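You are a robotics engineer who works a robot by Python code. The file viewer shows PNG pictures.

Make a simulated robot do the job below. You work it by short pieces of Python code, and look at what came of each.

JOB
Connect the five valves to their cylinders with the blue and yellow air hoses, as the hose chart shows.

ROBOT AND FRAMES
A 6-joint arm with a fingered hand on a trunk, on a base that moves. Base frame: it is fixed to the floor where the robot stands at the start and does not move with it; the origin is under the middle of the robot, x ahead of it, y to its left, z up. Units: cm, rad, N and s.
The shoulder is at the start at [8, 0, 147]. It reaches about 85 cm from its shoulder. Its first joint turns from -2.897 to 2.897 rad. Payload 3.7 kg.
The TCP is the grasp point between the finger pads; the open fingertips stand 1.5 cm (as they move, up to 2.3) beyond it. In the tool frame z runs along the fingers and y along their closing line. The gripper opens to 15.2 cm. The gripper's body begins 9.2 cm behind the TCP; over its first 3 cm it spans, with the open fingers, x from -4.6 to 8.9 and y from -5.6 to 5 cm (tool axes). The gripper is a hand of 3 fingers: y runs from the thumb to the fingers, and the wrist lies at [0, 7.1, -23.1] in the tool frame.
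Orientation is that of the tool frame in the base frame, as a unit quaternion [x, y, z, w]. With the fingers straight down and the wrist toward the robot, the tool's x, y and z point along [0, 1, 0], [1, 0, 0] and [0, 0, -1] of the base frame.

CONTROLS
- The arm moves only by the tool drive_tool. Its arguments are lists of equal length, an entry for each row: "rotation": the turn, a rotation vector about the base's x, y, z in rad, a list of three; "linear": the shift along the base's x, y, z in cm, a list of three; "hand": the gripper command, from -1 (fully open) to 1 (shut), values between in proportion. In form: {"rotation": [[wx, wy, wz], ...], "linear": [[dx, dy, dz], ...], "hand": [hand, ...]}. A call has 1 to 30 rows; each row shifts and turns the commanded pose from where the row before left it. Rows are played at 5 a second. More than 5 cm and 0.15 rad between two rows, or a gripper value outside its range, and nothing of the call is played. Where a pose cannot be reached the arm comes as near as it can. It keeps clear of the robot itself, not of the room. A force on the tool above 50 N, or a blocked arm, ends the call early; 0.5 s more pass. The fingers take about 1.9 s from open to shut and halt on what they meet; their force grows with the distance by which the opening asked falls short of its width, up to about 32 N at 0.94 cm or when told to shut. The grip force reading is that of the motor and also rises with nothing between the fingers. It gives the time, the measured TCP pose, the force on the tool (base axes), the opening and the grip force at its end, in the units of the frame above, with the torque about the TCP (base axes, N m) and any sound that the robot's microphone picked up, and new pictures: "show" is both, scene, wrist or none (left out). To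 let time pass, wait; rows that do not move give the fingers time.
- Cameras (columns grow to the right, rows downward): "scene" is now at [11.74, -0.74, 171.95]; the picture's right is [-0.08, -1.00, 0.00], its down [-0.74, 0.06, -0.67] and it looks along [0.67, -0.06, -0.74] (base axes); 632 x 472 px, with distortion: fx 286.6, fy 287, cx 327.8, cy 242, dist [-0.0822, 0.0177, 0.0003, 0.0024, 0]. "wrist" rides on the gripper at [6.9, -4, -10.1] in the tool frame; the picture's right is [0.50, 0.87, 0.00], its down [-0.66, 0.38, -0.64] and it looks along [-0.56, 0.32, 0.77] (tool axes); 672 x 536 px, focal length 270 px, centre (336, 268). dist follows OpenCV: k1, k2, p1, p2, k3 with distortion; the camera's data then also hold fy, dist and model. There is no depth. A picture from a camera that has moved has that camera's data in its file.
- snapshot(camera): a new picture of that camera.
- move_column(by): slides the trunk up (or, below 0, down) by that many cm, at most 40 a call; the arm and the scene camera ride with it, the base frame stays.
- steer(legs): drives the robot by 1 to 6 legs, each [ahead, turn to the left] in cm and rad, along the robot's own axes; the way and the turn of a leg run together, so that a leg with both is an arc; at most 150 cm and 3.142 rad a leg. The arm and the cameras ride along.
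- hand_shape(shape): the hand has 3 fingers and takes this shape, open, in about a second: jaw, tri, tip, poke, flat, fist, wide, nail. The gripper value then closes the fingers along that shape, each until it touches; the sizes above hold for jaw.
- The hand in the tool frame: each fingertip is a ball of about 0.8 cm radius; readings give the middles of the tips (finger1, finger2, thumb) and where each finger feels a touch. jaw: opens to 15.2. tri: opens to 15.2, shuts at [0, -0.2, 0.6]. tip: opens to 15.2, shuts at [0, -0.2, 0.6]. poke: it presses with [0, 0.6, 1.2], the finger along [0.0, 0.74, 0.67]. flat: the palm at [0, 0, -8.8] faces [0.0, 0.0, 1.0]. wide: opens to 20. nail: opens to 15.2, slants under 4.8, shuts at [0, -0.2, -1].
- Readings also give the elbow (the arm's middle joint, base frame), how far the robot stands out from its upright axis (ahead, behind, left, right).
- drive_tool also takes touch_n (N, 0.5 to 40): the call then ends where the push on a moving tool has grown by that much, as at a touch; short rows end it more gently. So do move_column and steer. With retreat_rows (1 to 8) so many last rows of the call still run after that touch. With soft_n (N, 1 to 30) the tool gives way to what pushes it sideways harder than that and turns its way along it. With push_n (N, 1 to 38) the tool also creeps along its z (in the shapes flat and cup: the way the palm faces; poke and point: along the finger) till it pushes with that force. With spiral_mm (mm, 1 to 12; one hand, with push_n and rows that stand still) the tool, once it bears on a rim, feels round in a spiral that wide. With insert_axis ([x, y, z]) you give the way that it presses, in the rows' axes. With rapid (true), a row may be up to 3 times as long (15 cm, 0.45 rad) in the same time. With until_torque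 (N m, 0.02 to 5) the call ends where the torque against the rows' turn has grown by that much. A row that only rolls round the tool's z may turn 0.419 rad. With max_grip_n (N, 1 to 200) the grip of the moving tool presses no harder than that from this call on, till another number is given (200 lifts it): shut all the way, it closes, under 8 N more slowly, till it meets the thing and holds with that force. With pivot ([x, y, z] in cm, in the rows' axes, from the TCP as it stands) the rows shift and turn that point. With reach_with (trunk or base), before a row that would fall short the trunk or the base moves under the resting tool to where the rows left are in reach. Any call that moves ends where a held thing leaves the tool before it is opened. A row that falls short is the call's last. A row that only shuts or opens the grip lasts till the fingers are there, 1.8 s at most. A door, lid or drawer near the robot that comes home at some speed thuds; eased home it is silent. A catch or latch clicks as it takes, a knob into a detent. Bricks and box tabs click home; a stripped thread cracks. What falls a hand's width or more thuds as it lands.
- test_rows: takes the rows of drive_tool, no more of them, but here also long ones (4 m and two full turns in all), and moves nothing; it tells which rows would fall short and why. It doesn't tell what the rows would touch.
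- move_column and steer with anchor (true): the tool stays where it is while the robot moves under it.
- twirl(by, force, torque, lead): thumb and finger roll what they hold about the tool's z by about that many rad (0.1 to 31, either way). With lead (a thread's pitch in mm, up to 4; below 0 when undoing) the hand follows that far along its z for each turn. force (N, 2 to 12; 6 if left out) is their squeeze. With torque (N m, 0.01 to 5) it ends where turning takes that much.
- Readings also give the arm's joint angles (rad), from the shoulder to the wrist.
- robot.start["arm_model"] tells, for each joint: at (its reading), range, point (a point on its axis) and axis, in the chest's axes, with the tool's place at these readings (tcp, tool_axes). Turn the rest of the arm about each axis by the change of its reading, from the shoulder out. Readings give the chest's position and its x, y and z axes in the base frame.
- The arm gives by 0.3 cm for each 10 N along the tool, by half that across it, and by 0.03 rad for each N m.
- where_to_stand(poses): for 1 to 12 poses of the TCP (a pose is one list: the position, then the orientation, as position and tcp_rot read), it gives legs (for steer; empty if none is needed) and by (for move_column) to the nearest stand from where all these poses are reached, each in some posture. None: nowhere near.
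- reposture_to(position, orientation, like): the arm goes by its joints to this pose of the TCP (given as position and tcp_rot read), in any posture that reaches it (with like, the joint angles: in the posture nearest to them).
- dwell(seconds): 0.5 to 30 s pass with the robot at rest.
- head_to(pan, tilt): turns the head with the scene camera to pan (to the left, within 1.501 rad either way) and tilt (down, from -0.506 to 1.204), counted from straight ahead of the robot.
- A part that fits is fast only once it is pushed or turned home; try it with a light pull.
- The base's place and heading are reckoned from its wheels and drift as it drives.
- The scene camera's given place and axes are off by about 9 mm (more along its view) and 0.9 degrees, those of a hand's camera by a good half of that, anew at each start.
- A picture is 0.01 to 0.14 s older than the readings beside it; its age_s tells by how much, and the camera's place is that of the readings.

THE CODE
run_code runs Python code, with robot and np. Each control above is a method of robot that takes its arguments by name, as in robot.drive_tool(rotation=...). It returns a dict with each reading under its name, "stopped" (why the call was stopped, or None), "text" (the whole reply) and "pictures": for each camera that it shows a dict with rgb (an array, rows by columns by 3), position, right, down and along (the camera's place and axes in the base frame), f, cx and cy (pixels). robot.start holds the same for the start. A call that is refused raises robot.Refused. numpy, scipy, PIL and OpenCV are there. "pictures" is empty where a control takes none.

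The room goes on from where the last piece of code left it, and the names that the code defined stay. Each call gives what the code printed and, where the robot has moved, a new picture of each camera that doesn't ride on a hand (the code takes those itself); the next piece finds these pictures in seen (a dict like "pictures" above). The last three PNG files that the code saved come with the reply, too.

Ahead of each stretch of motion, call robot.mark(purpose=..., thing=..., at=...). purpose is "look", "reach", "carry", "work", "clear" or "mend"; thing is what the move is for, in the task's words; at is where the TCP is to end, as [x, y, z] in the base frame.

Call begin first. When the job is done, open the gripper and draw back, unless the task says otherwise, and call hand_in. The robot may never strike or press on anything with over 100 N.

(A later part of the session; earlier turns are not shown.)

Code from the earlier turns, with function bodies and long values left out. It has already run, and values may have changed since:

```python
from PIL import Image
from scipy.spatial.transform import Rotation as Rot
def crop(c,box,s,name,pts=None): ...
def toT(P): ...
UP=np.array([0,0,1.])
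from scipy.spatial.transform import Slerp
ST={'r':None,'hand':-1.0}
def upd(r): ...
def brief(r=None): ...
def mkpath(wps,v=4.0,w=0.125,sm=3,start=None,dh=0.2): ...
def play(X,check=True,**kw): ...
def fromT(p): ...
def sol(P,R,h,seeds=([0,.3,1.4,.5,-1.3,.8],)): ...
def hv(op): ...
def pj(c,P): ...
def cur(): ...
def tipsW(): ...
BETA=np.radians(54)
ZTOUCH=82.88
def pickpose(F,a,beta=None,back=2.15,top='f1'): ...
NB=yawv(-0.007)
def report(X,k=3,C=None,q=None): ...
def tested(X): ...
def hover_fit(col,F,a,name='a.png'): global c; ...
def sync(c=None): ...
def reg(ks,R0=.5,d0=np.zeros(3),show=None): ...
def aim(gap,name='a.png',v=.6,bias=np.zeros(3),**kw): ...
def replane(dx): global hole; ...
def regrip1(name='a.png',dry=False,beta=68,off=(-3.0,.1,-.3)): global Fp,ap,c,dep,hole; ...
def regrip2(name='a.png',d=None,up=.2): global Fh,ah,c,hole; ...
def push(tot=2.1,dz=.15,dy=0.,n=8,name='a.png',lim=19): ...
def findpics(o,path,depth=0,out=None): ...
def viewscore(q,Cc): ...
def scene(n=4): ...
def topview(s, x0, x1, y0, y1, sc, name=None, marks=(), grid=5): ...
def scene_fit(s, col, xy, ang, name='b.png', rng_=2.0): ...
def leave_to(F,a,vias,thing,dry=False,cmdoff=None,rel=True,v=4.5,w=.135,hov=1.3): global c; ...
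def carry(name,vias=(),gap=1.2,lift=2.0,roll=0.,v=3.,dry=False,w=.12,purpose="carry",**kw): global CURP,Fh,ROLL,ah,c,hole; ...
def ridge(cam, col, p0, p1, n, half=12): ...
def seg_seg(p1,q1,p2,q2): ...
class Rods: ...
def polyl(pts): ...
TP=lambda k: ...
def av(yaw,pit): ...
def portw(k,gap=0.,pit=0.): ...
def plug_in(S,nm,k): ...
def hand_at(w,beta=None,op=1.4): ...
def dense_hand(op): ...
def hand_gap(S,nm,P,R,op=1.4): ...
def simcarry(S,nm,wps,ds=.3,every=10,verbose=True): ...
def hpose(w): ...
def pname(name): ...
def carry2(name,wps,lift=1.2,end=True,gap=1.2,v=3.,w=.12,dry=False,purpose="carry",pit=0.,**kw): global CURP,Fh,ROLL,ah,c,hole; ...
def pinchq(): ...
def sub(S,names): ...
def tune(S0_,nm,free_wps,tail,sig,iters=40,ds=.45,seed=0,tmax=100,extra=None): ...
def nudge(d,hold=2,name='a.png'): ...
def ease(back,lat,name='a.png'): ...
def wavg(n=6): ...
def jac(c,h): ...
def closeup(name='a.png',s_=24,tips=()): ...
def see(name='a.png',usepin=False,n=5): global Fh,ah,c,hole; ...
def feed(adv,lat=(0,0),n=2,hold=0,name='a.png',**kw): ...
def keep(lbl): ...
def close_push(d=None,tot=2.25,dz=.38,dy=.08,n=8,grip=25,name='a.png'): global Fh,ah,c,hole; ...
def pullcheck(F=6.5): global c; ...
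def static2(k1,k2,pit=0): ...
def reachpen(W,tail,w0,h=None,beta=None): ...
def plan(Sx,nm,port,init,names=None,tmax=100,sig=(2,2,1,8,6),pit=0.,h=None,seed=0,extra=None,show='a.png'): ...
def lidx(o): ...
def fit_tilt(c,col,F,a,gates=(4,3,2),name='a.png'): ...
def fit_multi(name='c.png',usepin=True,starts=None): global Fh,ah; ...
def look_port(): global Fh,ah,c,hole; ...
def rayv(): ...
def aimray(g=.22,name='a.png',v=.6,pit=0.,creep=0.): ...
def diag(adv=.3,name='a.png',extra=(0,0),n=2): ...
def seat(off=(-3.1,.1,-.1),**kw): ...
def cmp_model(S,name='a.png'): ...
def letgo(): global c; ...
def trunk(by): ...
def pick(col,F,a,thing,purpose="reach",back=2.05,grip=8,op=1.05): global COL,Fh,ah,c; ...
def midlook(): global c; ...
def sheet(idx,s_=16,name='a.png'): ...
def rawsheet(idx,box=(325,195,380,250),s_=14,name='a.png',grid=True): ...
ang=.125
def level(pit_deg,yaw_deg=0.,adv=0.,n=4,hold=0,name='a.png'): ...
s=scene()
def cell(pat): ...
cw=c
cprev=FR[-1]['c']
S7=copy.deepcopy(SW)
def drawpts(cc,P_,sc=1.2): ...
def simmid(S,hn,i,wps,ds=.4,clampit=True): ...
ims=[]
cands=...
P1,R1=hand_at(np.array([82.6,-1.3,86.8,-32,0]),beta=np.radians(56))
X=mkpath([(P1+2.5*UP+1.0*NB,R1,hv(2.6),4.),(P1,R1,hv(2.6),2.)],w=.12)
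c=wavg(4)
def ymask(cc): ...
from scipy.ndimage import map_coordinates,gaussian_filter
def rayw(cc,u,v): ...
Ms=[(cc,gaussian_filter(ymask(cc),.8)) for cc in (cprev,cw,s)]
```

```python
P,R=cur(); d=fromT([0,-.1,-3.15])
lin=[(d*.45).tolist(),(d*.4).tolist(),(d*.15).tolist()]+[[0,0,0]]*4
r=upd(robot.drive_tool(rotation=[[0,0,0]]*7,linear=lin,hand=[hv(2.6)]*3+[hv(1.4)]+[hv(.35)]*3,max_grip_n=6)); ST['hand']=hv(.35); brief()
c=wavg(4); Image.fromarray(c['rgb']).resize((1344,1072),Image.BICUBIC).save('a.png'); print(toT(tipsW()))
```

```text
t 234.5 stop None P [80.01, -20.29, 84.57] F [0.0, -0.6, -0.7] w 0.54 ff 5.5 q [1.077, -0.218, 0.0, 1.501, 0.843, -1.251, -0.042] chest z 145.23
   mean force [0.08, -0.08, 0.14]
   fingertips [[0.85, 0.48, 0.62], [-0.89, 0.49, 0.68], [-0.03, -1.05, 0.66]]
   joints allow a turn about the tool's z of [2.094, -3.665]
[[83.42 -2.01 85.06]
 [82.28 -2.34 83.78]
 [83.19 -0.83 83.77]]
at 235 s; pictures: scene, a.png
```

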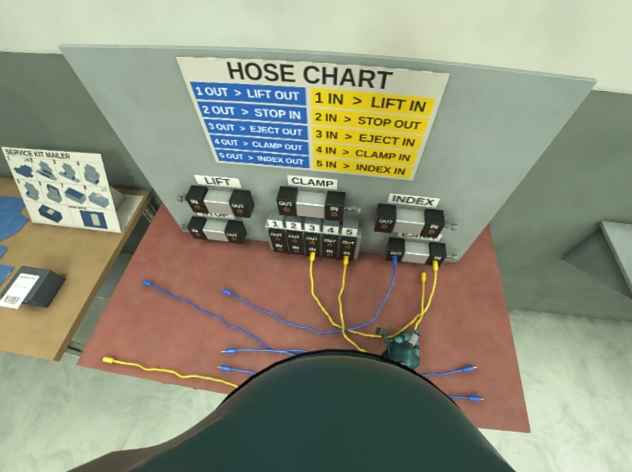

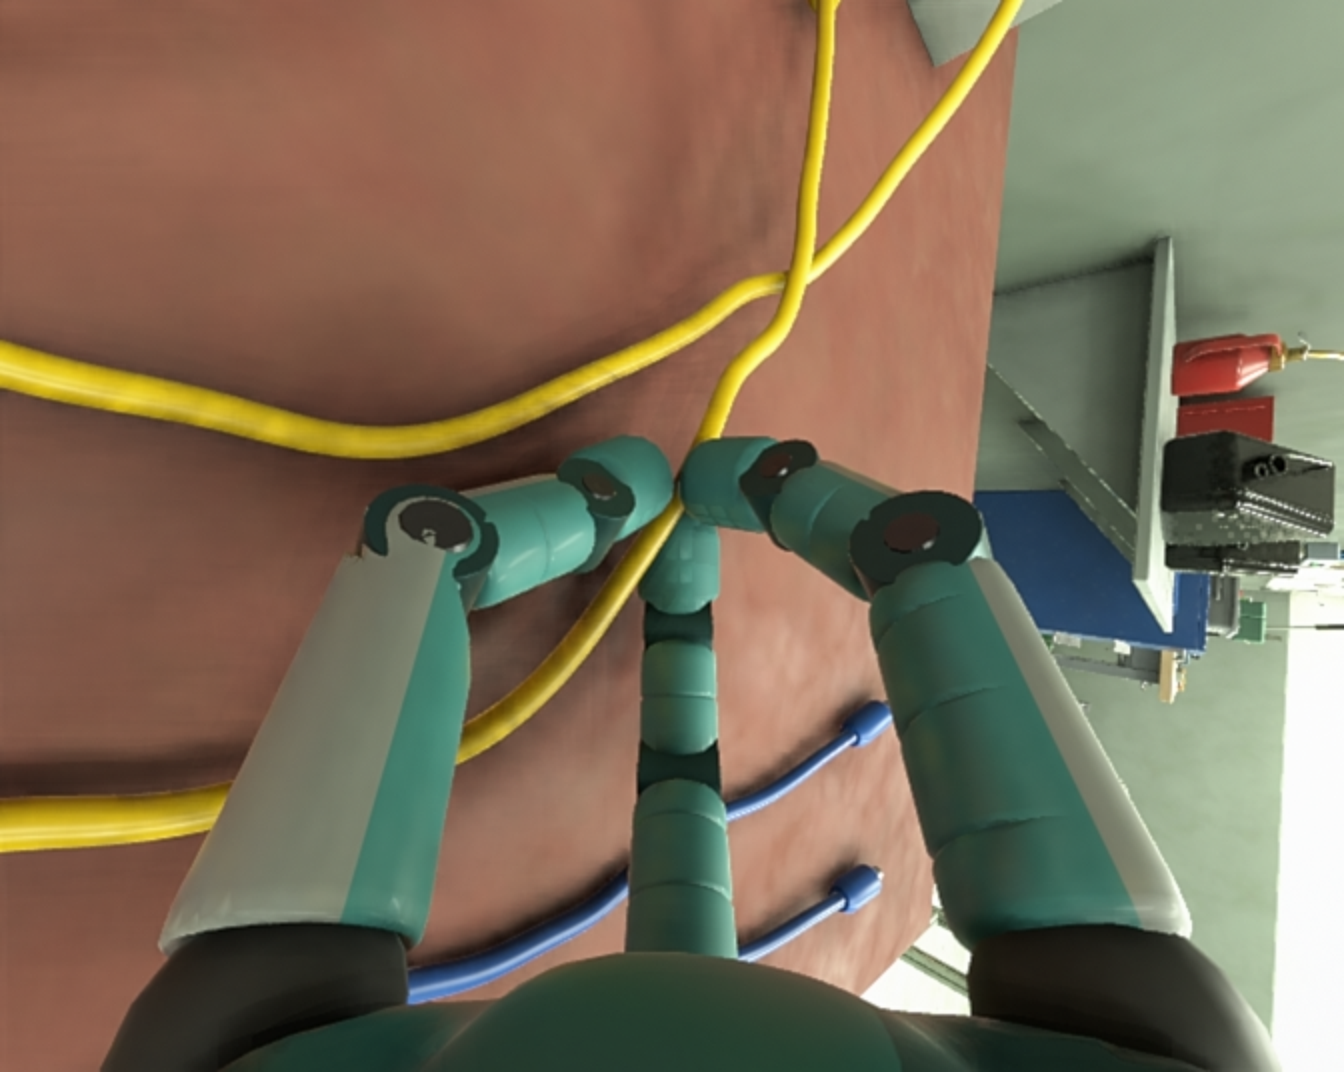

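```python
def hb(x,y,z,yaw,b): return hand_at(np.array([x,y,z,yaw,0.]),beta=np.radians(b))
X=mkpath([(*hb(80.3,-1.5,92,-34,50),None,3.),(*hb(78,-5,104.5,-52,50),None,3.)],w=.12)
report(X,2)
r=play(tested(X)); brief()
c=wavg(4); Image.fromarray(c['rgb']).resize((1008,804),Image.BICUBIC).save('a.png'); s=scene(); crop(s,(260,200,540,420),4,'b.png');
```

```text
[[  1.08  -0.22   1.5    0.84  -1.26  -0.04   0.    82.51  -1.46  84.59  22.     1.05]
 [  1.09  -0.25   1.66   0.8   -1.36   0.07   0.    81.83  -1.48  87.24  22.68   3.69]
 [  1.11  -0.29   1.93   0.74  -1.55   0.29   0.    80.52  -1.72  92.52  23.99   8.96]
 [  1.12  -0.29   2.14   0.72  -1.64   0.51   0.    79.47  -2.86  97.73  24.27  14.17]
 [  1.11  -0.27   2.32   0.7   -1.72   0.74   0.    78.51  -4.31 102.91  24.05  19.35]
 [  1.1   -0.24   2.41   0.68  -1.77   0.86   0.    78.03  -5.04 105.5   23.95  21.94]
 [  1.1   -0.24   2.41   0.68  -1.77   0.86   0.    78.03  -5.04 105.5   23.95  21.94]]
t 237.0 stop None P [74.95, -22.67, 105.73] F [1.0, 0.9, -0.2] w 0.52 ff 6.0 q [1.094, -0.234, 0.0, 2.409, 0.681, -1.775, 0.873] chest z 145.38
   fingertips [[0.81, 0.41, 0.55], [-0.89, 0.49, 0.68], [-0.03, -1.05, 0.66]]
   joints allow a turn about the tool's z of [1.745, -0.524]
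at 237 s; pictures: scene, a.png, b.png
```

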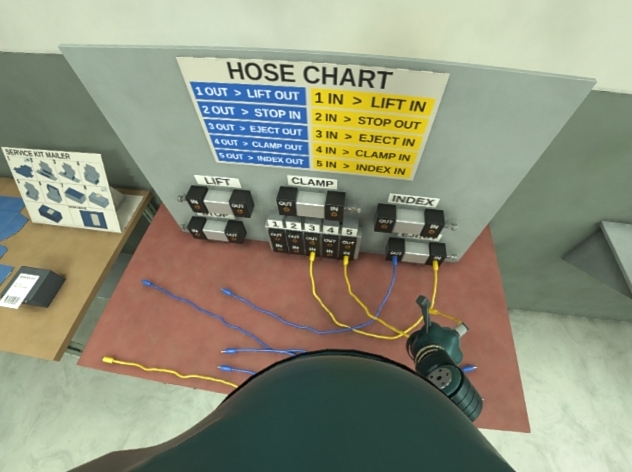

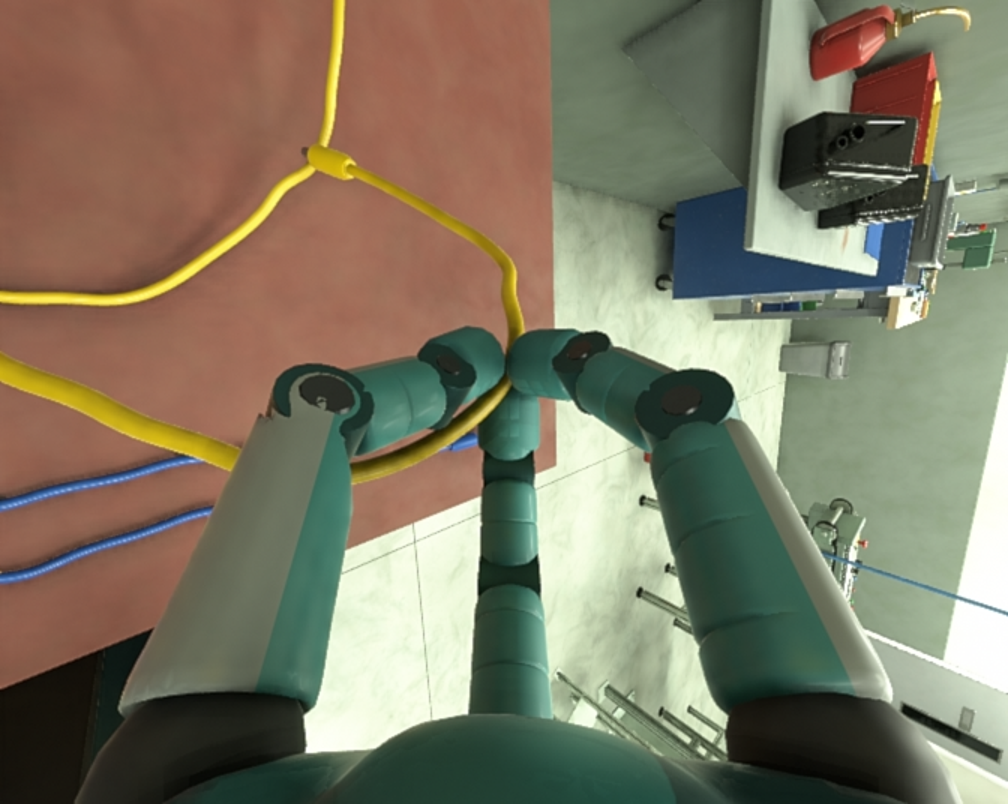

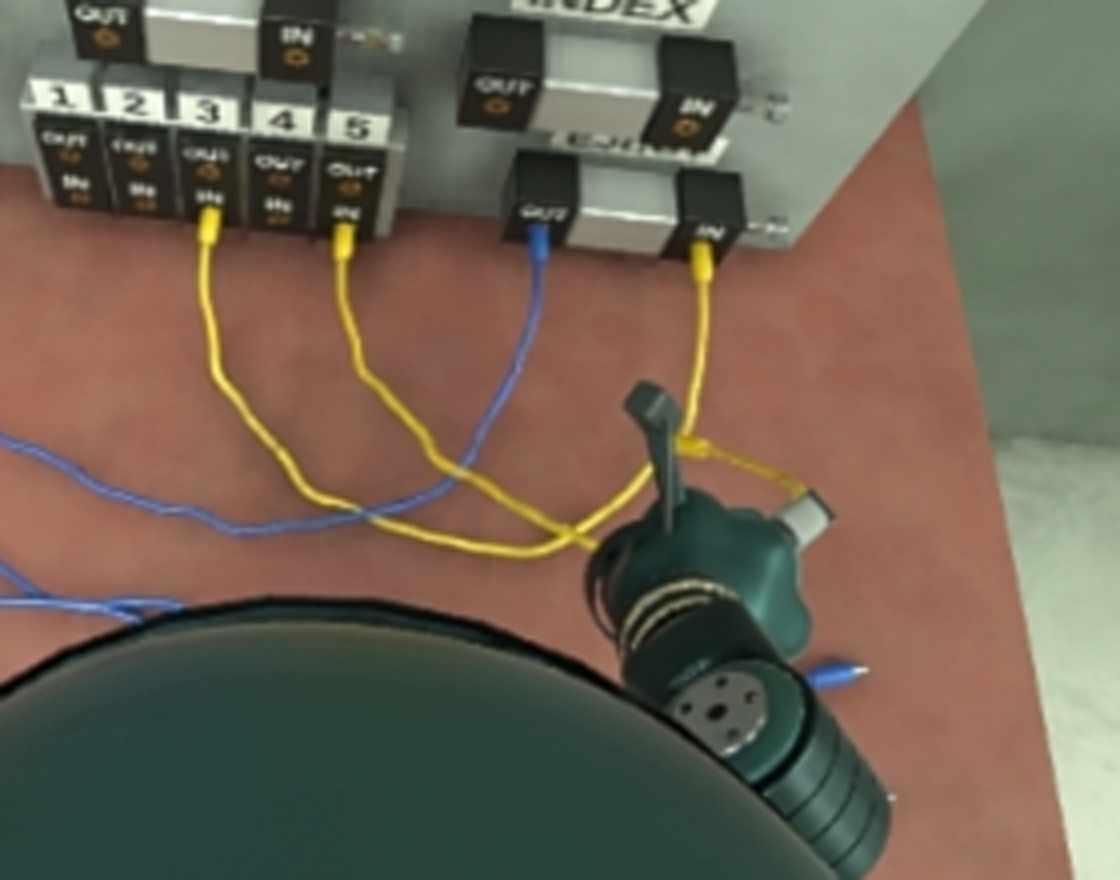

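```python
for w in [(75,-2,106.5,-65,45),(75.5,-2,107,-65,43),(76,-2,108,-68,45),(75,-1,105,-65,42)]: print(w,sol(*hb(*w),145.38))
X=mkpath([(*hb(75.5,-2.3,107,-66,44),None,2.)],w=.1)
report(X,2)
r=play(tested(X)); brief()
c=wavg(4); Image.fromarray(c['rgb']).resize((1008,804),Image.BICUBIC).save('a.png'); s=scene(); crop(s,(260,200,540,420),4,'b.png');
```

```text
(75, -2, 106.5, -65, 45) None
(75.5, -2, 107, -65, 43) None
(76, -2, 108, -68, 45) None
(75, -1, 105, -65, 42) None
[[  1.09  -0.24   2.41   0.68  -1.77   0.87   0.    78.13  -4.95 105.64  23.84  22.08]
 [  1.05  -0.26   2.48   0.63  -1.77   1.     0.    77.27  -4.12 106.42  23.81  22.86]
 [  0.96  -0.27   2.57   0.54  -1.8    1.24   0.49  75.85  -2.72 107.73  23.87  24.16]
 [  0.94  -0.27   2.57   0.52  -1.81   1.28   1.29  75.56  -2.44 107.99  23.89  24.42]]
would fall short: row 4, 5 (row 4: joint 3 at its end (1 is at the shoulder); short by 0.4 cm and 0.017 rad; no clear posture reaches the last pose from here; it does with the base -10.0 cm ahead and 0.0 to the left; it does with the tool turned by [-0.035, -0.192, 0.175] rad about the base axes; with reach_with the robot looks for a place from which the rows are in reach)
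fingertips at the last pose, as now bent (base frame): [[73.3, -20.7, 108.2], [72.2, -19.9, 107.2], [74.0, -19.5, 107.2]]
Traceback (most recent call last):
  File "code197", line 5, in <module>
    r=play(tested(X)); brief()
           ~~~~~~^^^
  File "code78", line 7, in tested
    if 'every row is in reach' not in t: print(t); raise Exception('rows fall short')
                                                   ^^^^^^^^^^^^^^^^^^^^^^^^^^^^^^^^^^
Exception: rows fall short
at 237 s; pictures: scene
```

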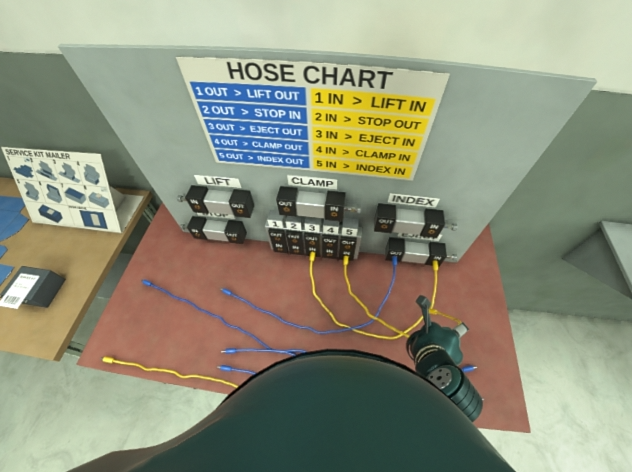

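```python
best=[]
for x_ in (73,74,75,76,77):
 for y_ in (-6,-5,-4,-3,-2):
  for z_ in (103,104.5,106,107.5):
   dp=np.linalg.norm(np.array([x_,y_,z_])-[103,19.5,86]); 
   if dp>41.3: continue
   dh=np.linalg.norm(np.array([x_,y_,z_])-[91,-6,86])
   if dh<24.8: continue
   for b in (40,46):
    q_=sol(*hb(x_,y_,z_,-66,b),145.38)
    if q_ is not None and q_[2]<2.55 and q_[1]>-.32 and q_[4]>-1.98: best.append((round(dh,1),round(dp,1),x_,y_,z_,b,q_.round(2).tolist()))
print(np.linalg.norm(np.array([78,-5,104.5])-[91,-6,86]),ST['r']['trunk travel left (down, up)'])
for b in sorted(best)[::-1][:8]: print(b)
```

```text
22.63294059551255 [-81.4, 2.6]
(np.float64(25.7), np.float64(41.1), 77, -4, 107.5, 40, [0.96, -0.12, 2.54, 0.57, -1.94, 1.37])
(np.float64(25.4), np.float64(40.6), 74, -2, 104.5, 40, [1.04, -0.29, 2.54, 0.58, -1.83, 1.22])
(np.float64(25.3), np.float64(41.1), 74, -3, 104.5, 40, [1.07, -0.26, 2.52, 0.59, -1.85, 1.2])
(np.float64(25.2), np.float64(40.4), 76, -3, 106, 40, [0.97, -0.2, 2.54, 0.56, -1.88, 1.31])
(np.float64(25.1), np.float64(41.0), 76, -4, 106, 46, [0.98, -0.27, 2.53, 0.52, -1.74, 1.2])
(np.float64(25.1), np.float64(41.0), 76, -4, 106, 40, [1.0, -0.17, 2.51, 0.57, -1.9, 1.3])
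(np.float64(24.9), np.float64(41.2), 73, -3, 103, 40, [1.12, -0.31, 2.49, 0.6, -1.81, 1.12])
at 237 s; pictures: none, as the robot has not moved
```

```python
X=mkpath([(*hb(75,-3,105.5,-66,42),None,2.)],w=.1)
report(X,2)
r=play(tested(X)); brief()
c=wavg(4); Image.fromarray(c['rgb']).resize((1008,804),Image.BICUBIC).save('a.png'); s=scene(); crop(s,(260,200,540,420),4,'b.png');
```

```text
[[  1.09  -0.24   2.41   0.68  -1.77   0.87   0.    78.13  -4.95 105.64  23.84  22.08]
 [  1.06  -0.25   2.46   0.64  -1.78   0.99   0.    77.11  -4.36 105.92  23.92  22.35]
 [  1.01  -0.26   2.53   0.57  -1.81   1.2    0.    75.42  -3.37 106.39  24.16  22.82]
 [  1.    -0.26   2.54   0.55  -1.82   1.24   0.    75.08  -3.18 106.48  24.23  22.91]]
t 238.4 stop None P [72.32, -20.4, 106.53] F [0.9, 0.1, 0.3] w 0.52 ff 6.1 q [1.0, -0.253, 0.0, 2.543, 0.55, -1.822, 1.244] chest z 145.38
   fingertips [[0.68, 0.43, 0.5], [-0.89, 0.49, 0.68], [-0.03, -1.05, 0.66]]
   joints allow a turn about the tool's z of [1.047, -0.175]
at 240 s; pictures: scene, a.png, b.png
```

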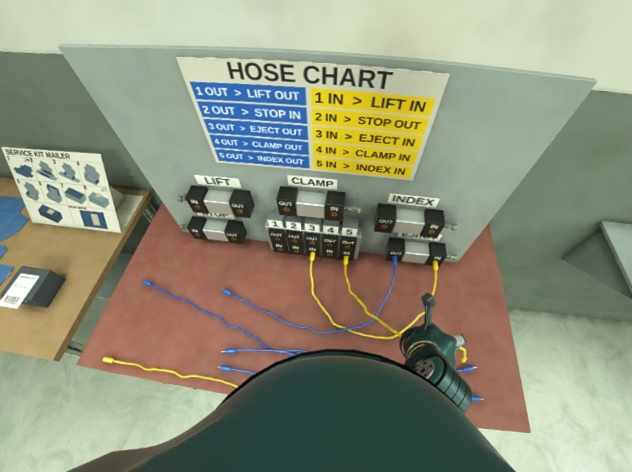

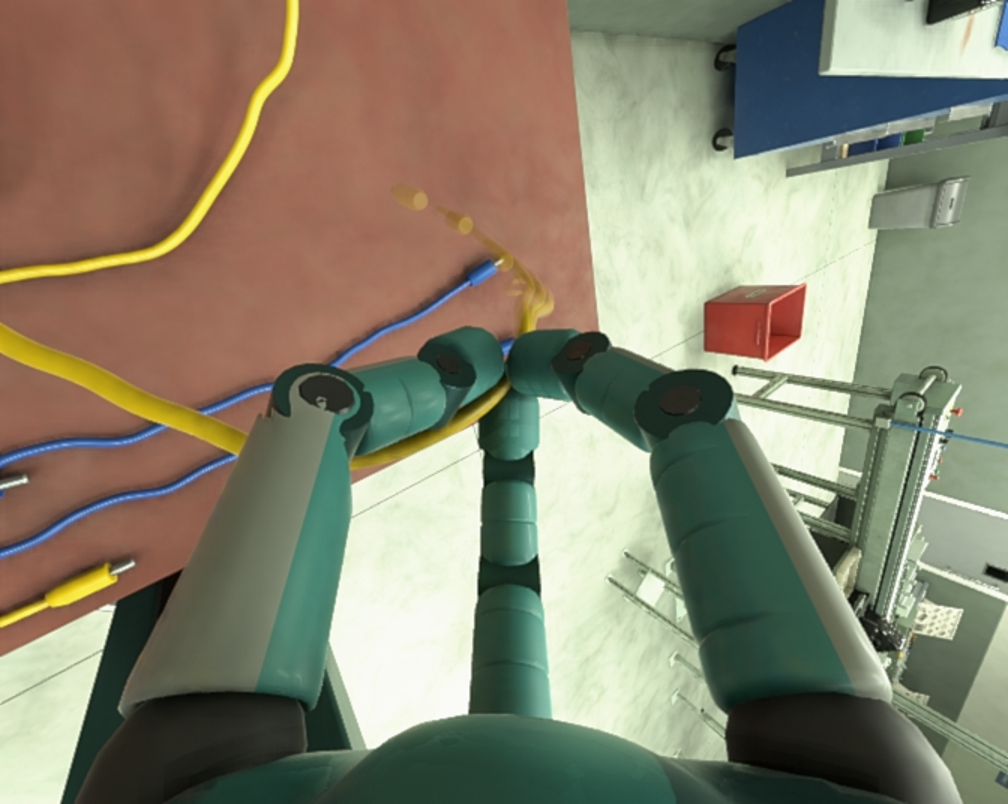

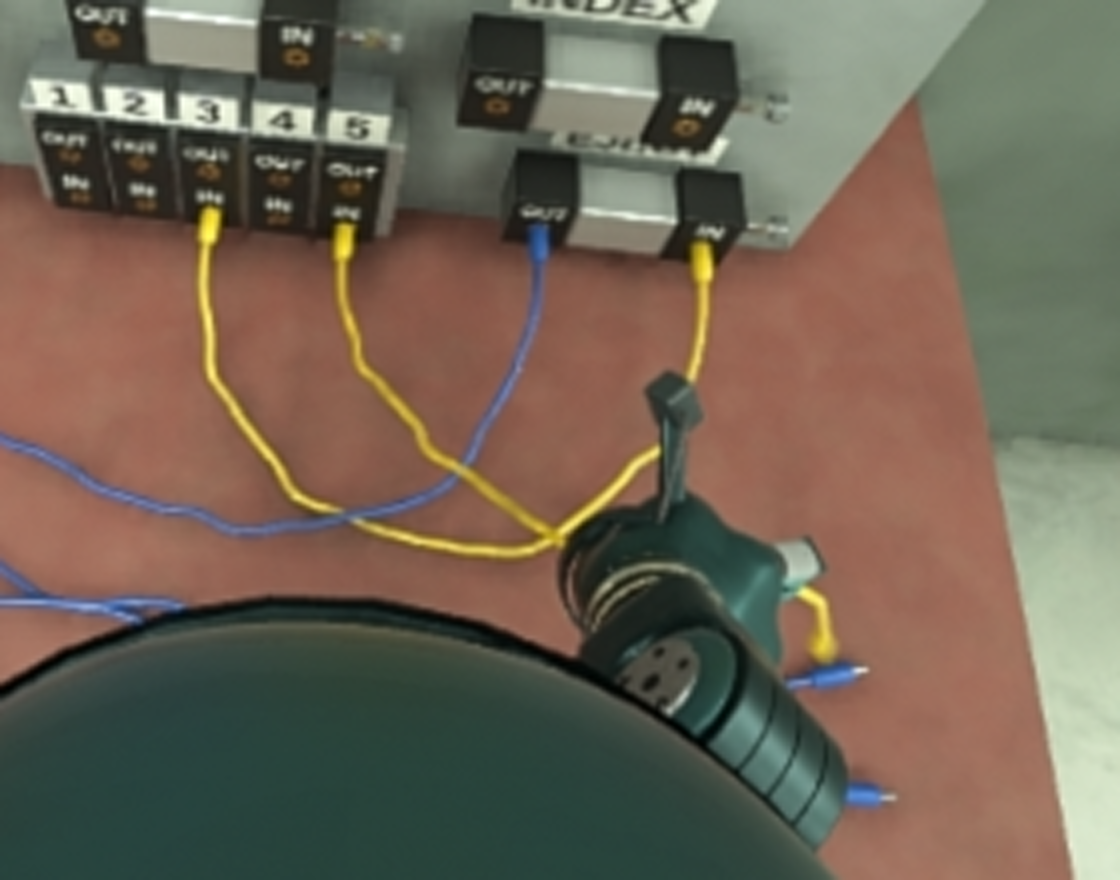

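```python
done=[(80.3,-1.5,92.5,-34,-5),(78,-5,105,-52,-10),(75,-3,106,-66,-20)]
ims=[]
cands=([(77,-2,100,-66,-20),(78,0,90,-66,-10),(77,1,84,-66,0)],[(76,-2,100,-66,-20),(76,0,90,-60,-10),(75,0,84,-58,0)],[(78,-1,100,-66,-20),(79,3,90,-70,-10),(79,5,84,-72,0)])
for wps in cands:
  for cl in (True,False):
    S_=sub(S7,['Y1','Y2','B2']); tr=simmid(S_,'Y2',16,done+wps,clampit=cl); F_,a_=S_.pose('Y2R'); print(F_.round(1),ang(a_).round(0))
    ims.append(S_.draw(None,tr,sc=7)[:,400:])
  for w in wps: print('   ',w,[sol(*hb(*w[:4],b),145.38) for b in (20,30,40)])
Image.fromarray(np.vstack([np.hstack(ims[0::2]),np.hstack(ims[1::2])])).save('a.png')
c=wavg(4); Image.fromarray(c['rgb']).resize((1008,804),Image.BICUBIC).save('b.png')
```

```text
[ 85.7 -21.   82.5] [-61.   1.]
[ 77.  -22.9  82.6] [-78.   2.]
    (77, -2, 100, -66, -20) [None, array([ 0.94, -0.17,  2.32,  0.57, -1.84,  1.35]), array([ 0.89, -0.31,  2.36,  0.5 , -1.6 ,  1.22])]
    (78, 0, 90, -66, -10) [array([ 0.89, -0.15,  1.96,  0.58, -1.66,  1.29]), array([ 0.84, -0.27,  2.02,  0.53, -1.45,  1.21]), array([ 0.77, -0.38,  2.03,  0.48, -1.19,  1.14])]
    (77, 1, 84, -66, 0) [array([ 0.9 , -0.19,  1.76,  0.58, -1.47,  1.16]), array([ 0.85, -0.3 ,  1.81,  0.55, -1.25,  1.08]), array([ 0.77, -0.39,  1.8 ,  0.54, -0.98,  1.01])]
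[ 85.2 -21.4  82.5] [-57.   0.]
[ 76.7 -23.7  82.6] [-79.   2.]
    (76, -2, 100, -66, -20) [None, array([ 0.98, -0.19,  2.34,  0.59, -1.86,  1.32]), array([ 0.94, -0.33,  2.38,  0.52, -1.62,  1.19])]
    (76, 0, 90, -60, -10) [array([ 0.98, -0.17,  1.97,  0.6 , -1.76,  1.14]), array([ 0.97, -0.3 ,  2.03,  0.58, -1.56,  1.01]), array([ 0.95, -0.41,  2.05,  0.58, -1.32,  0.88])]
    (75, 0, 84, -58, 0) [array([ 1.02, -0.18,  1.75,  0.59, -1.62,  0.94]), array([ 1.03, -0.29,  1.8 ,  0.6 , -1.42,  0.81]), array([ 1.03, -0.39,  1.8 ,  0.64, -1.2 ,  0.64])]
[ 85.7 -17.7  82.6] [-65.   2.]
[ 83.2 -18.4  82.6] [-71.   2.]
    (78, -1, 100, -66, -20) [array([ 0.92, -0.04,  2.24,  0.65, -2.  ,  1.51]), array([ 0.87, -0.17,  2.33,  0.55, -1.82,  1.39]), array([ 0.81, -0.31,  2.37,  0.46, -1.57,  1.29])]
    (79, 3, 90, -70, -10) [array([ 0.76, -0.21,  2.01,  0.54, -1.55,  1.46]), array([ 0.66, -0.32,  2.05,  0.44, -1.32,  1.43]), array([ 0.54, -0.41,  2.05,  0.32, -1.06,  1.44])]
    (79, 5, 84, -72, 0) [array([ 0.68, -0.25,  1.81,  0.53, -1.29,  1.44]), array([ 0.56, -0.33,  1.83,  0.42, -1.05,  1.46]), array([ 0.39, -0.4 ,  1.81,  0.25, -0.79,  1.58])]
at 241 s; pictures: a.png, b.png
```

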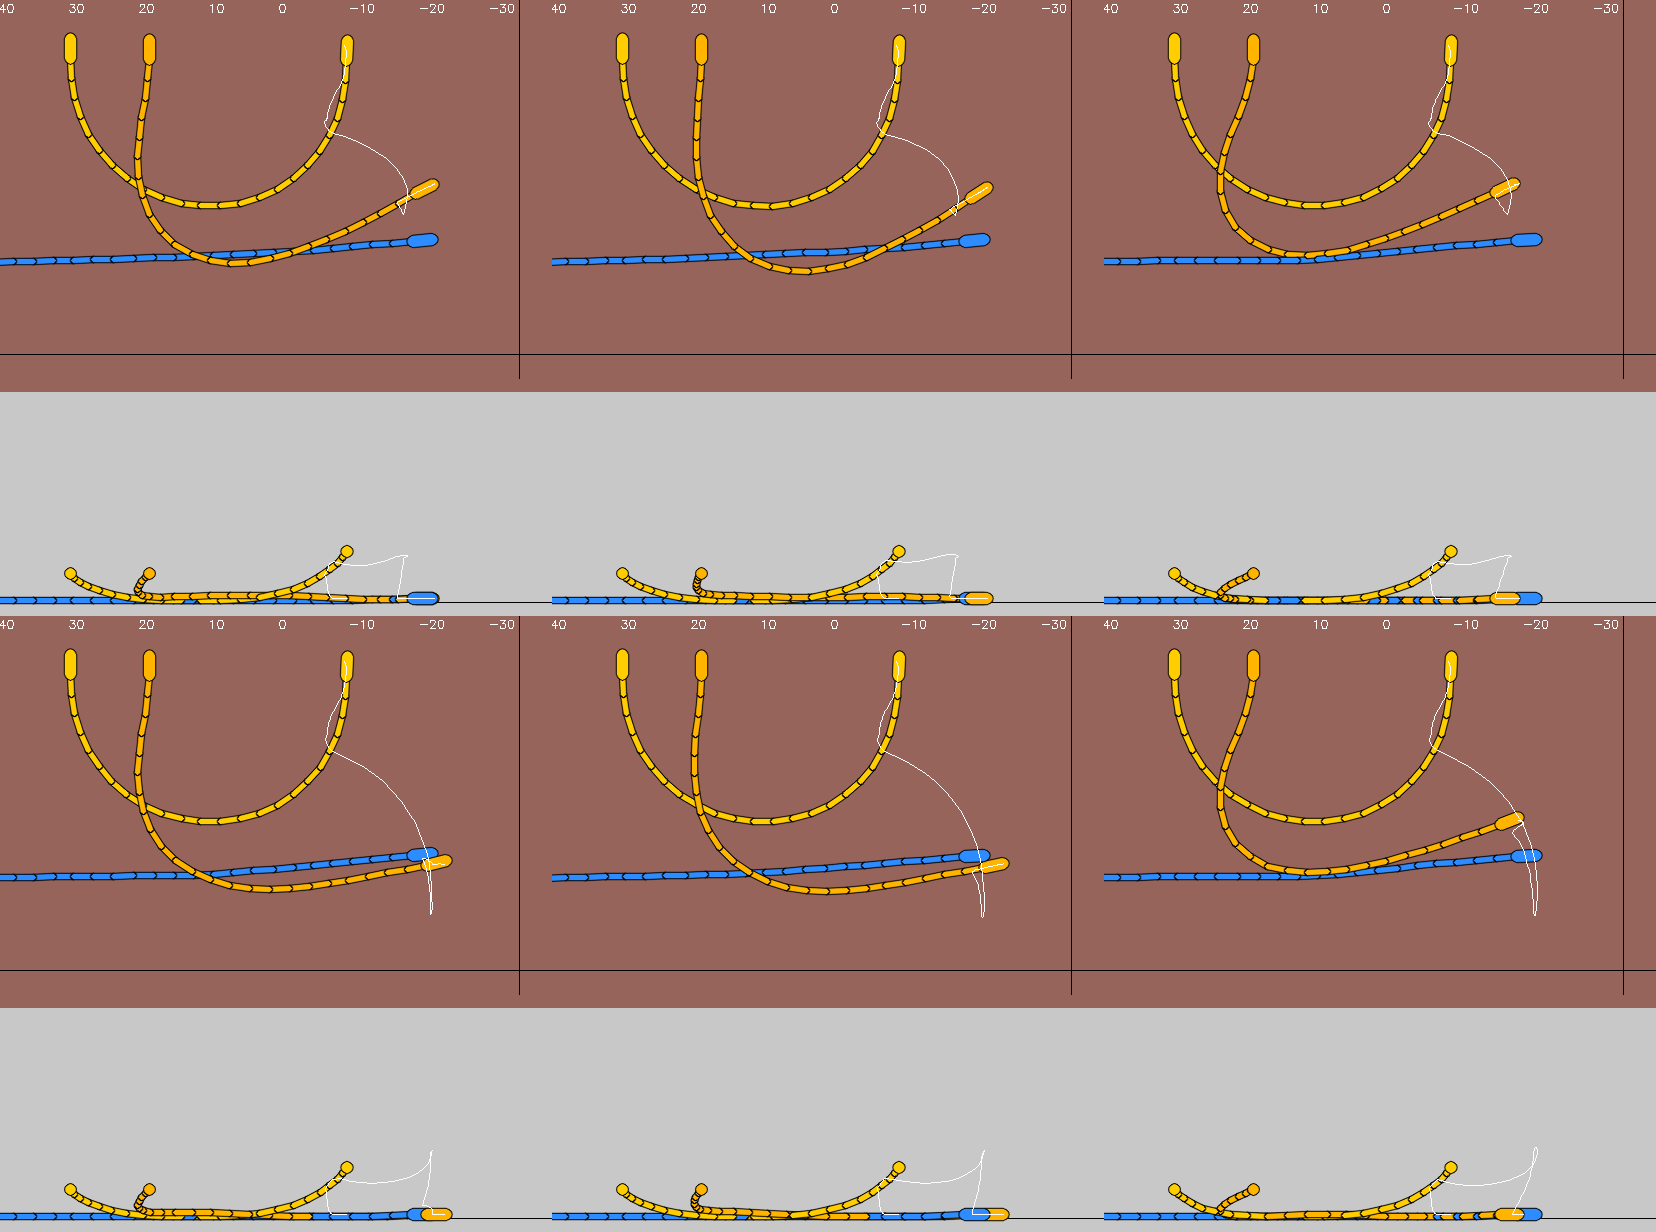

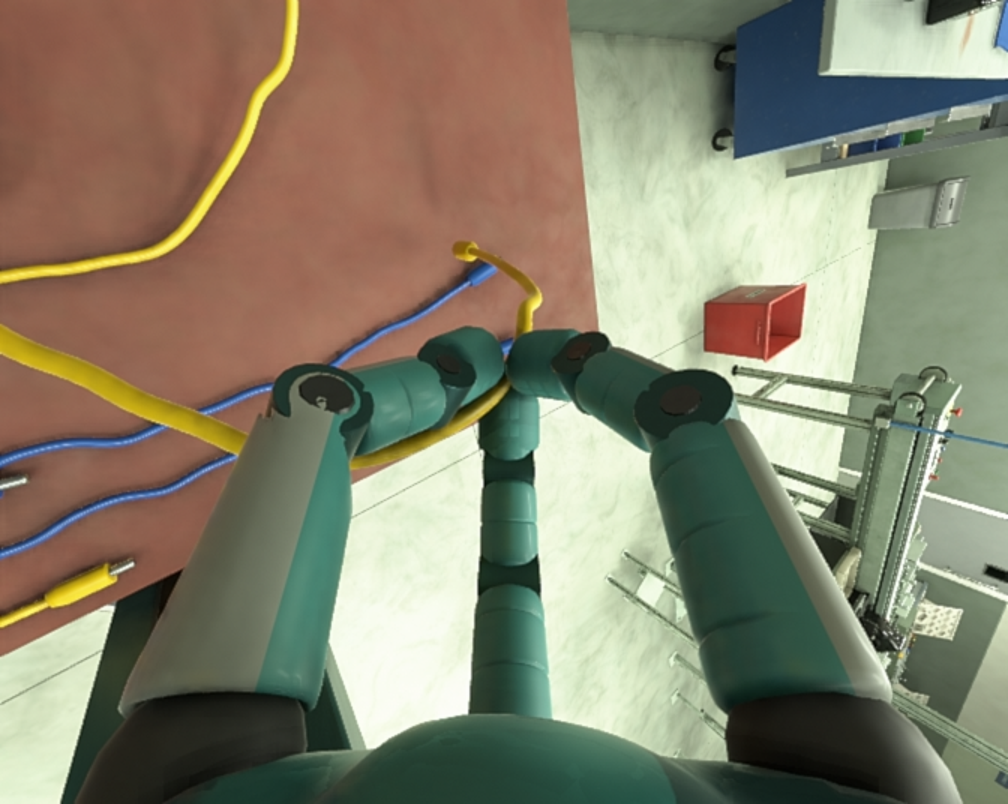

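```python
X=mkpath([(*hb(77.8,-1.8,102,-68,37),None,2.5),(*hb(78.3,2.5,92,-68,28),None,3.),(*hb(77.8,5,84.2,-68,23),None,2.5)],w=.12)
report(X,2)
r=play(tested(X)); brief()
c=wavg(4); Image.fromarray(c['rgb']).resize((1008,804),Image.BICUBIC).save('a.png'); s=scene(); topview(s,58,112,-36,50,14,'b.png');
```

```text
[[  1.    -0.26   2.54   0.55  -1.82   1.24   0.    75.06  -3.22 106.47  24.23  22.9 ]
 [  0.91  -0.25   2.47   0.51  -1.76   1.32   0.    76.51  -2.6  104.61  22.48  21.04]
 [  0.8   -0.26   2.33   0.47  -1.65   1.39   0.    78.07  -0.84 100.02  20.46  16.45]
 [  0.75  -0.29   2.17   0.48  -1.52   1.39   0.    78.33   1.35  94.66  19.84  11.1 ]
 [  0.72  -0.3    2.01   0.5   -1.4    1.37   0.    78.27   3.09  89.72  19.63   6.17]
 [  0.7   -0.3    1.87   0.53  -1.3    1.33   0.    78.03   4.29  85.84  19.67   2.3 ]
 [  0.7   -0.29   1.84   0.54  -1.29   1.33   0.    77.99   4.53  85.06  19.68   1.52]]
t 243.8 stop None P [76.9, -13.43, 85.07] F [-0.1, -0.1, -0.1] w 0.52 ff 5.4 q [0.7, -0.298, 0.0, 1.848, 0.538, -1.276, 1.33] chest z 145.38
   fingertips [[0.68, 0.43, 0.5], [-0.89, 0.49, 0.68], [-0.03, -1.05, 0.66]]
   joints allow a turn about the tool's z of [0.698, -1.571]
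at 244 s; pictures: scene, a.png, b.png
```

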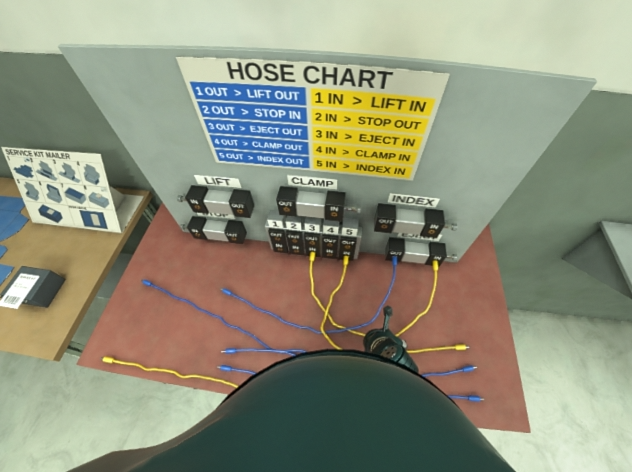

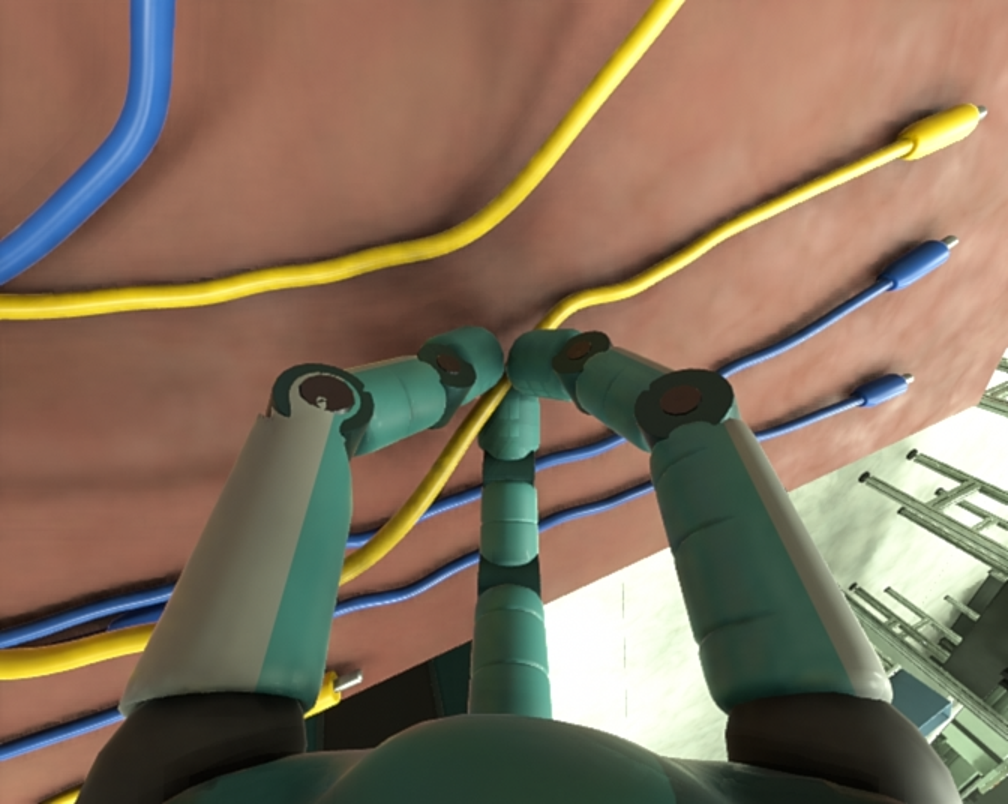

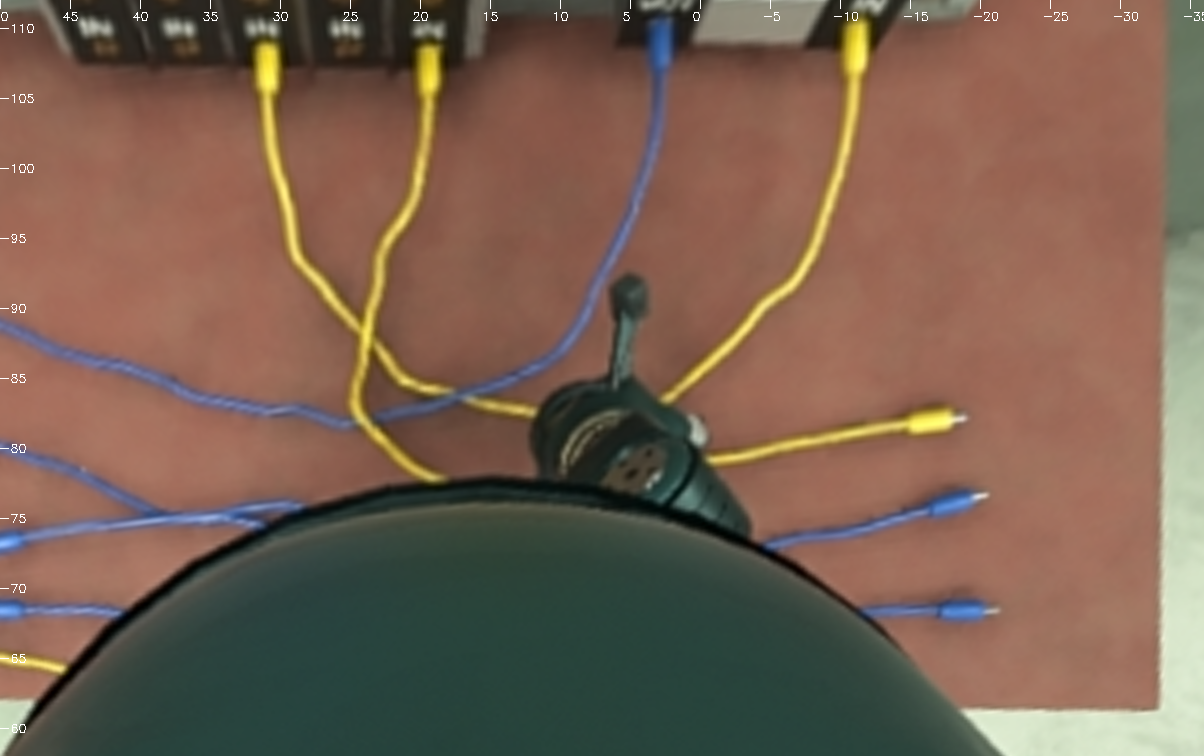

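```python
F,a=scene_fit(s,'Y',(82.2,-18),-82)
Pg,Rg=pickpose(F,a); P,R=cur(); sl=Slerp([0,1],Rot.from_matrix([R,Rg]))
h0=ST['hand']
X=mkpath([(P,R,hv(2.6)),(P+3*UP+fromT([0,-1,0]),R,hv(2.6),2.5),(.45*P+.55*Pg+4.5*UP,sl(.55).as_matrix(),hv(2.6),4.),(Pg+3.3*UP,Rg,hv(2.6),4.),(Pg+1.3*UP,Rg,hv(2.6),1.5)],w=.13,dh=.13)
report(X,1); print(BETA,ZTOUCH)
print(sol(Pg,Rg,145.38),sol(*hand_at(np.array([74.7,-12.5,83,-76,0]),beta=np.radians(60)),145.38))
```

```text
scene plug [ 82.13 -17.77] -82.1 cost 0.017
[[  0.7   -0.3    1.84   0.54  -1.27   1.33   0.    78.04   4.5   85.07  19.7    1.52]
 [  0.7   -0.3    1.84   0.54  -1.27   1.33   0.    78.04   4.5   85.07  19.7    1.48]
 [  0.7   -0.3    1.84   0.54  -1.27   1.33   0.    78.04   4.5   85.07  19.7    1.42]
 [  0.71  -0.3    1.86   0.54  -1.29   1.33   0.    78.04   4.32  85.59  19.7    1.87]
 [  0.72  -0.29   1.9    0.53  -1.32   1.34   0.    78.14   3.5   86.63  19.62   2.86]
 [  0.74  -0.27   1.92   0.5   -1.32   1.33   0.    78.5    1.4   87.8   19.32   3.99]
 [  0.77  -0.24   1.9    0.46  -1.25   1.31   0.    79.13  -1.79  88.57  18.79   4.68]
 [  0.79  -0.21   1.82   0.41  -1.13   1.28   0.    79.91  -5.61  88.67  18.09   4.72]
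 [  0.8   -0.16   1.72   0.37  -0.98   1.24   0.    80.65  -9.41  88.42  17.36   4.44]
 [  0.82  -0.1    1.59   0.36  -0.83   1.2    0.    81.29 -12.75  87.73  16.7    3.73]
 [  0.83  -0.06   1.47   0.36  -0.71   1.16   0.    81.68 -14.82  86.69  16.28   2.68]
 [  0.84  -0.03   1.39   0.37  -0.64   1.14   0.    81.83 -15.63  85.87  16.12   1.87]
 [  0.84  -0.03   1.37   0.38  -0.62   1.12   0.    81.83 -15.63  85.38  16.12   1.38]
 [  0.84  -0.03   1.37   0.38  -0.62   1.12   0.    81.83 -15.63  85.38  16.12   1.38]]
0.9424777960769379 82.88
[ 0.84 -0.01  1.3   0.43 -0.57  1.07] [ 1.07 -0.23  1.43  0.82 -0.6   0.43]
at 244 s; pictures: b.png
```

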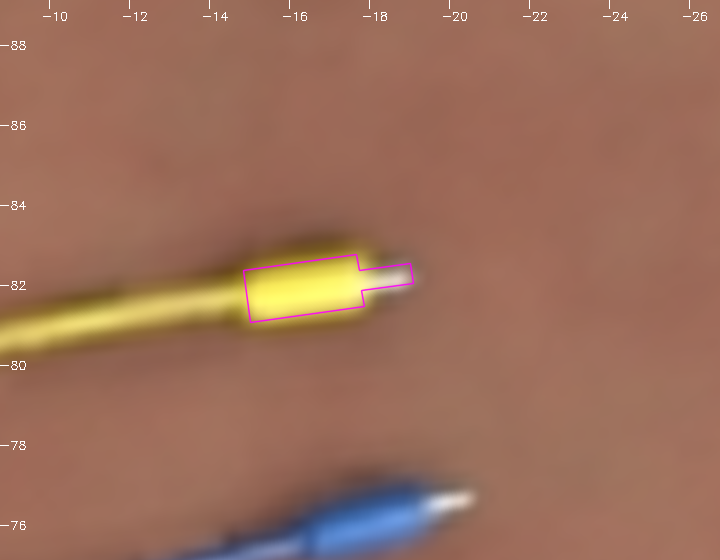

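```python
robot.mark(purpose="mend",thing="the fallen plug of the yellow hose from 5 IN: pick it up again",at=Pg.tolist())
r=play(tested(X)); brief()
F,a=hover_fit('Y',F,a)
Image.fromarray(c['rgb']).resize((1008,804),Image.BICUBIC).save('b.png')
```

```text
t 246.8 stop None P [76.02, -33.79, 85.41] F [0.3, 0.3, 0.5] w 2.66 ff 0.0 q [0.833, -0.024, 0.0, 1.379, 0.363, -0.637, 1.148] chest z 145.38
   fingertips [[1.79, 1.02, 0.66], [-1.97, 1.13, 0.59], [0.05, -2.07, 0.62]]
   joints allow a turn about the tool's z of [0.524, -5.236]
plug [ 82.26 -18.37  82.56] [ 0.47 -0.88  0.  ] 0.56 128
at 247 s; pictures: scene, a.png, b.png
```

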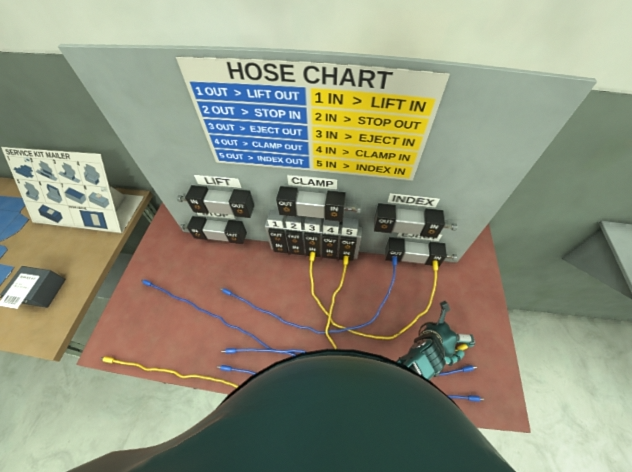

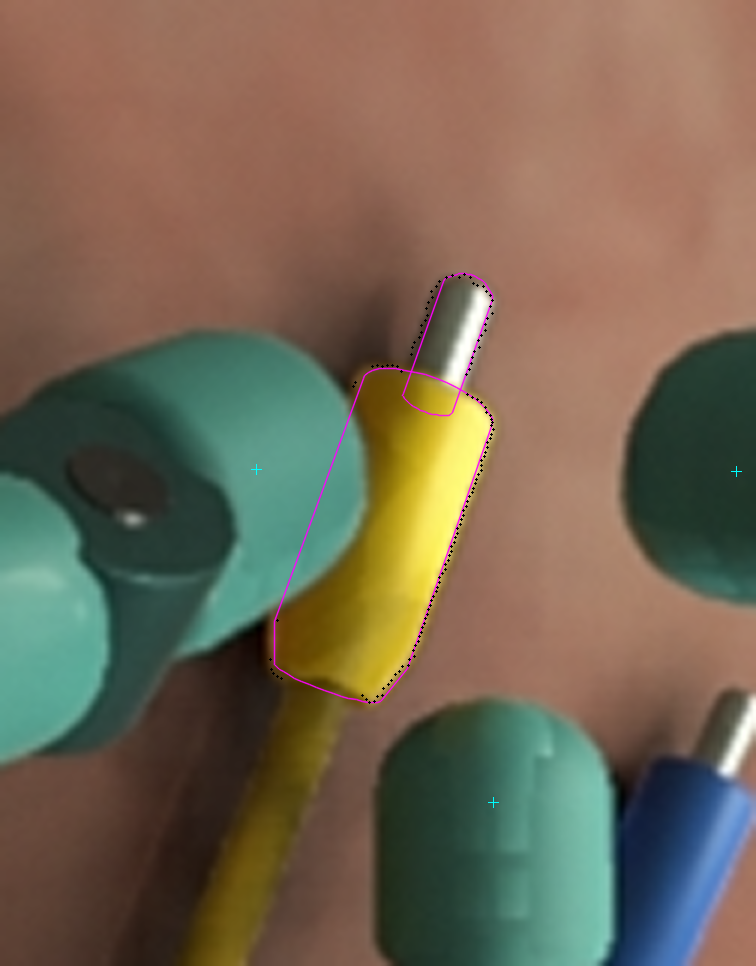

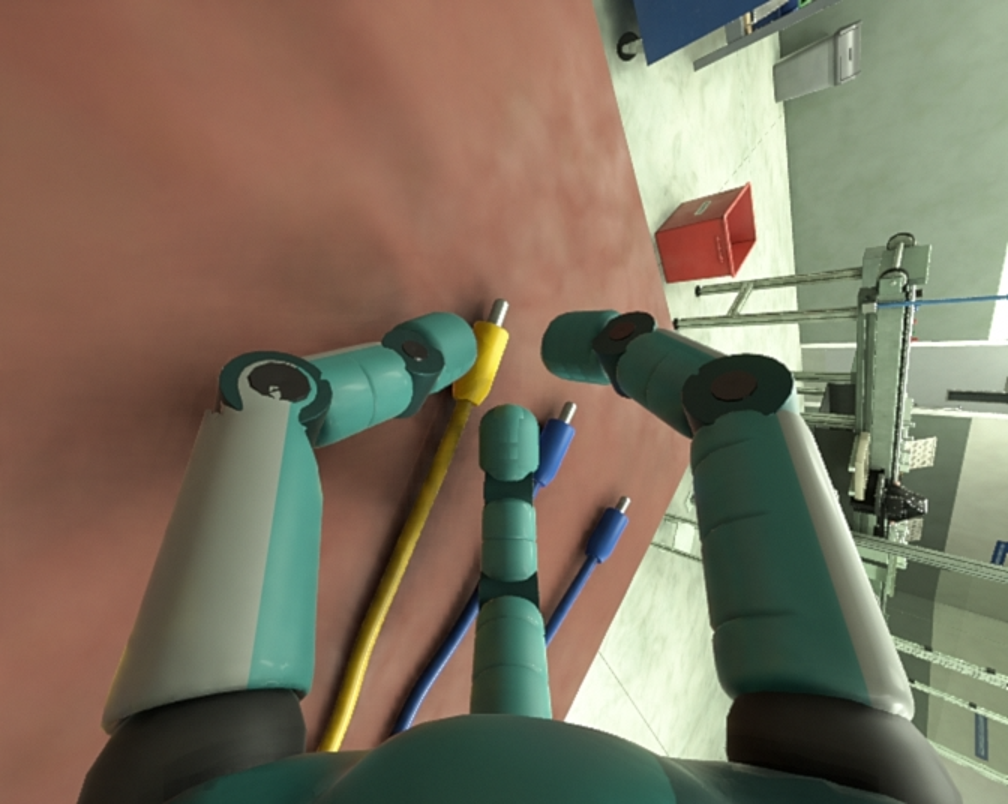

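```python
im=topview(c,66,90,-26,2,36,None,marks=[(F,a)],grid=2); Image.fromarray(im).save('a.png')
```

```text
at 247 s; pictures: a.png
```

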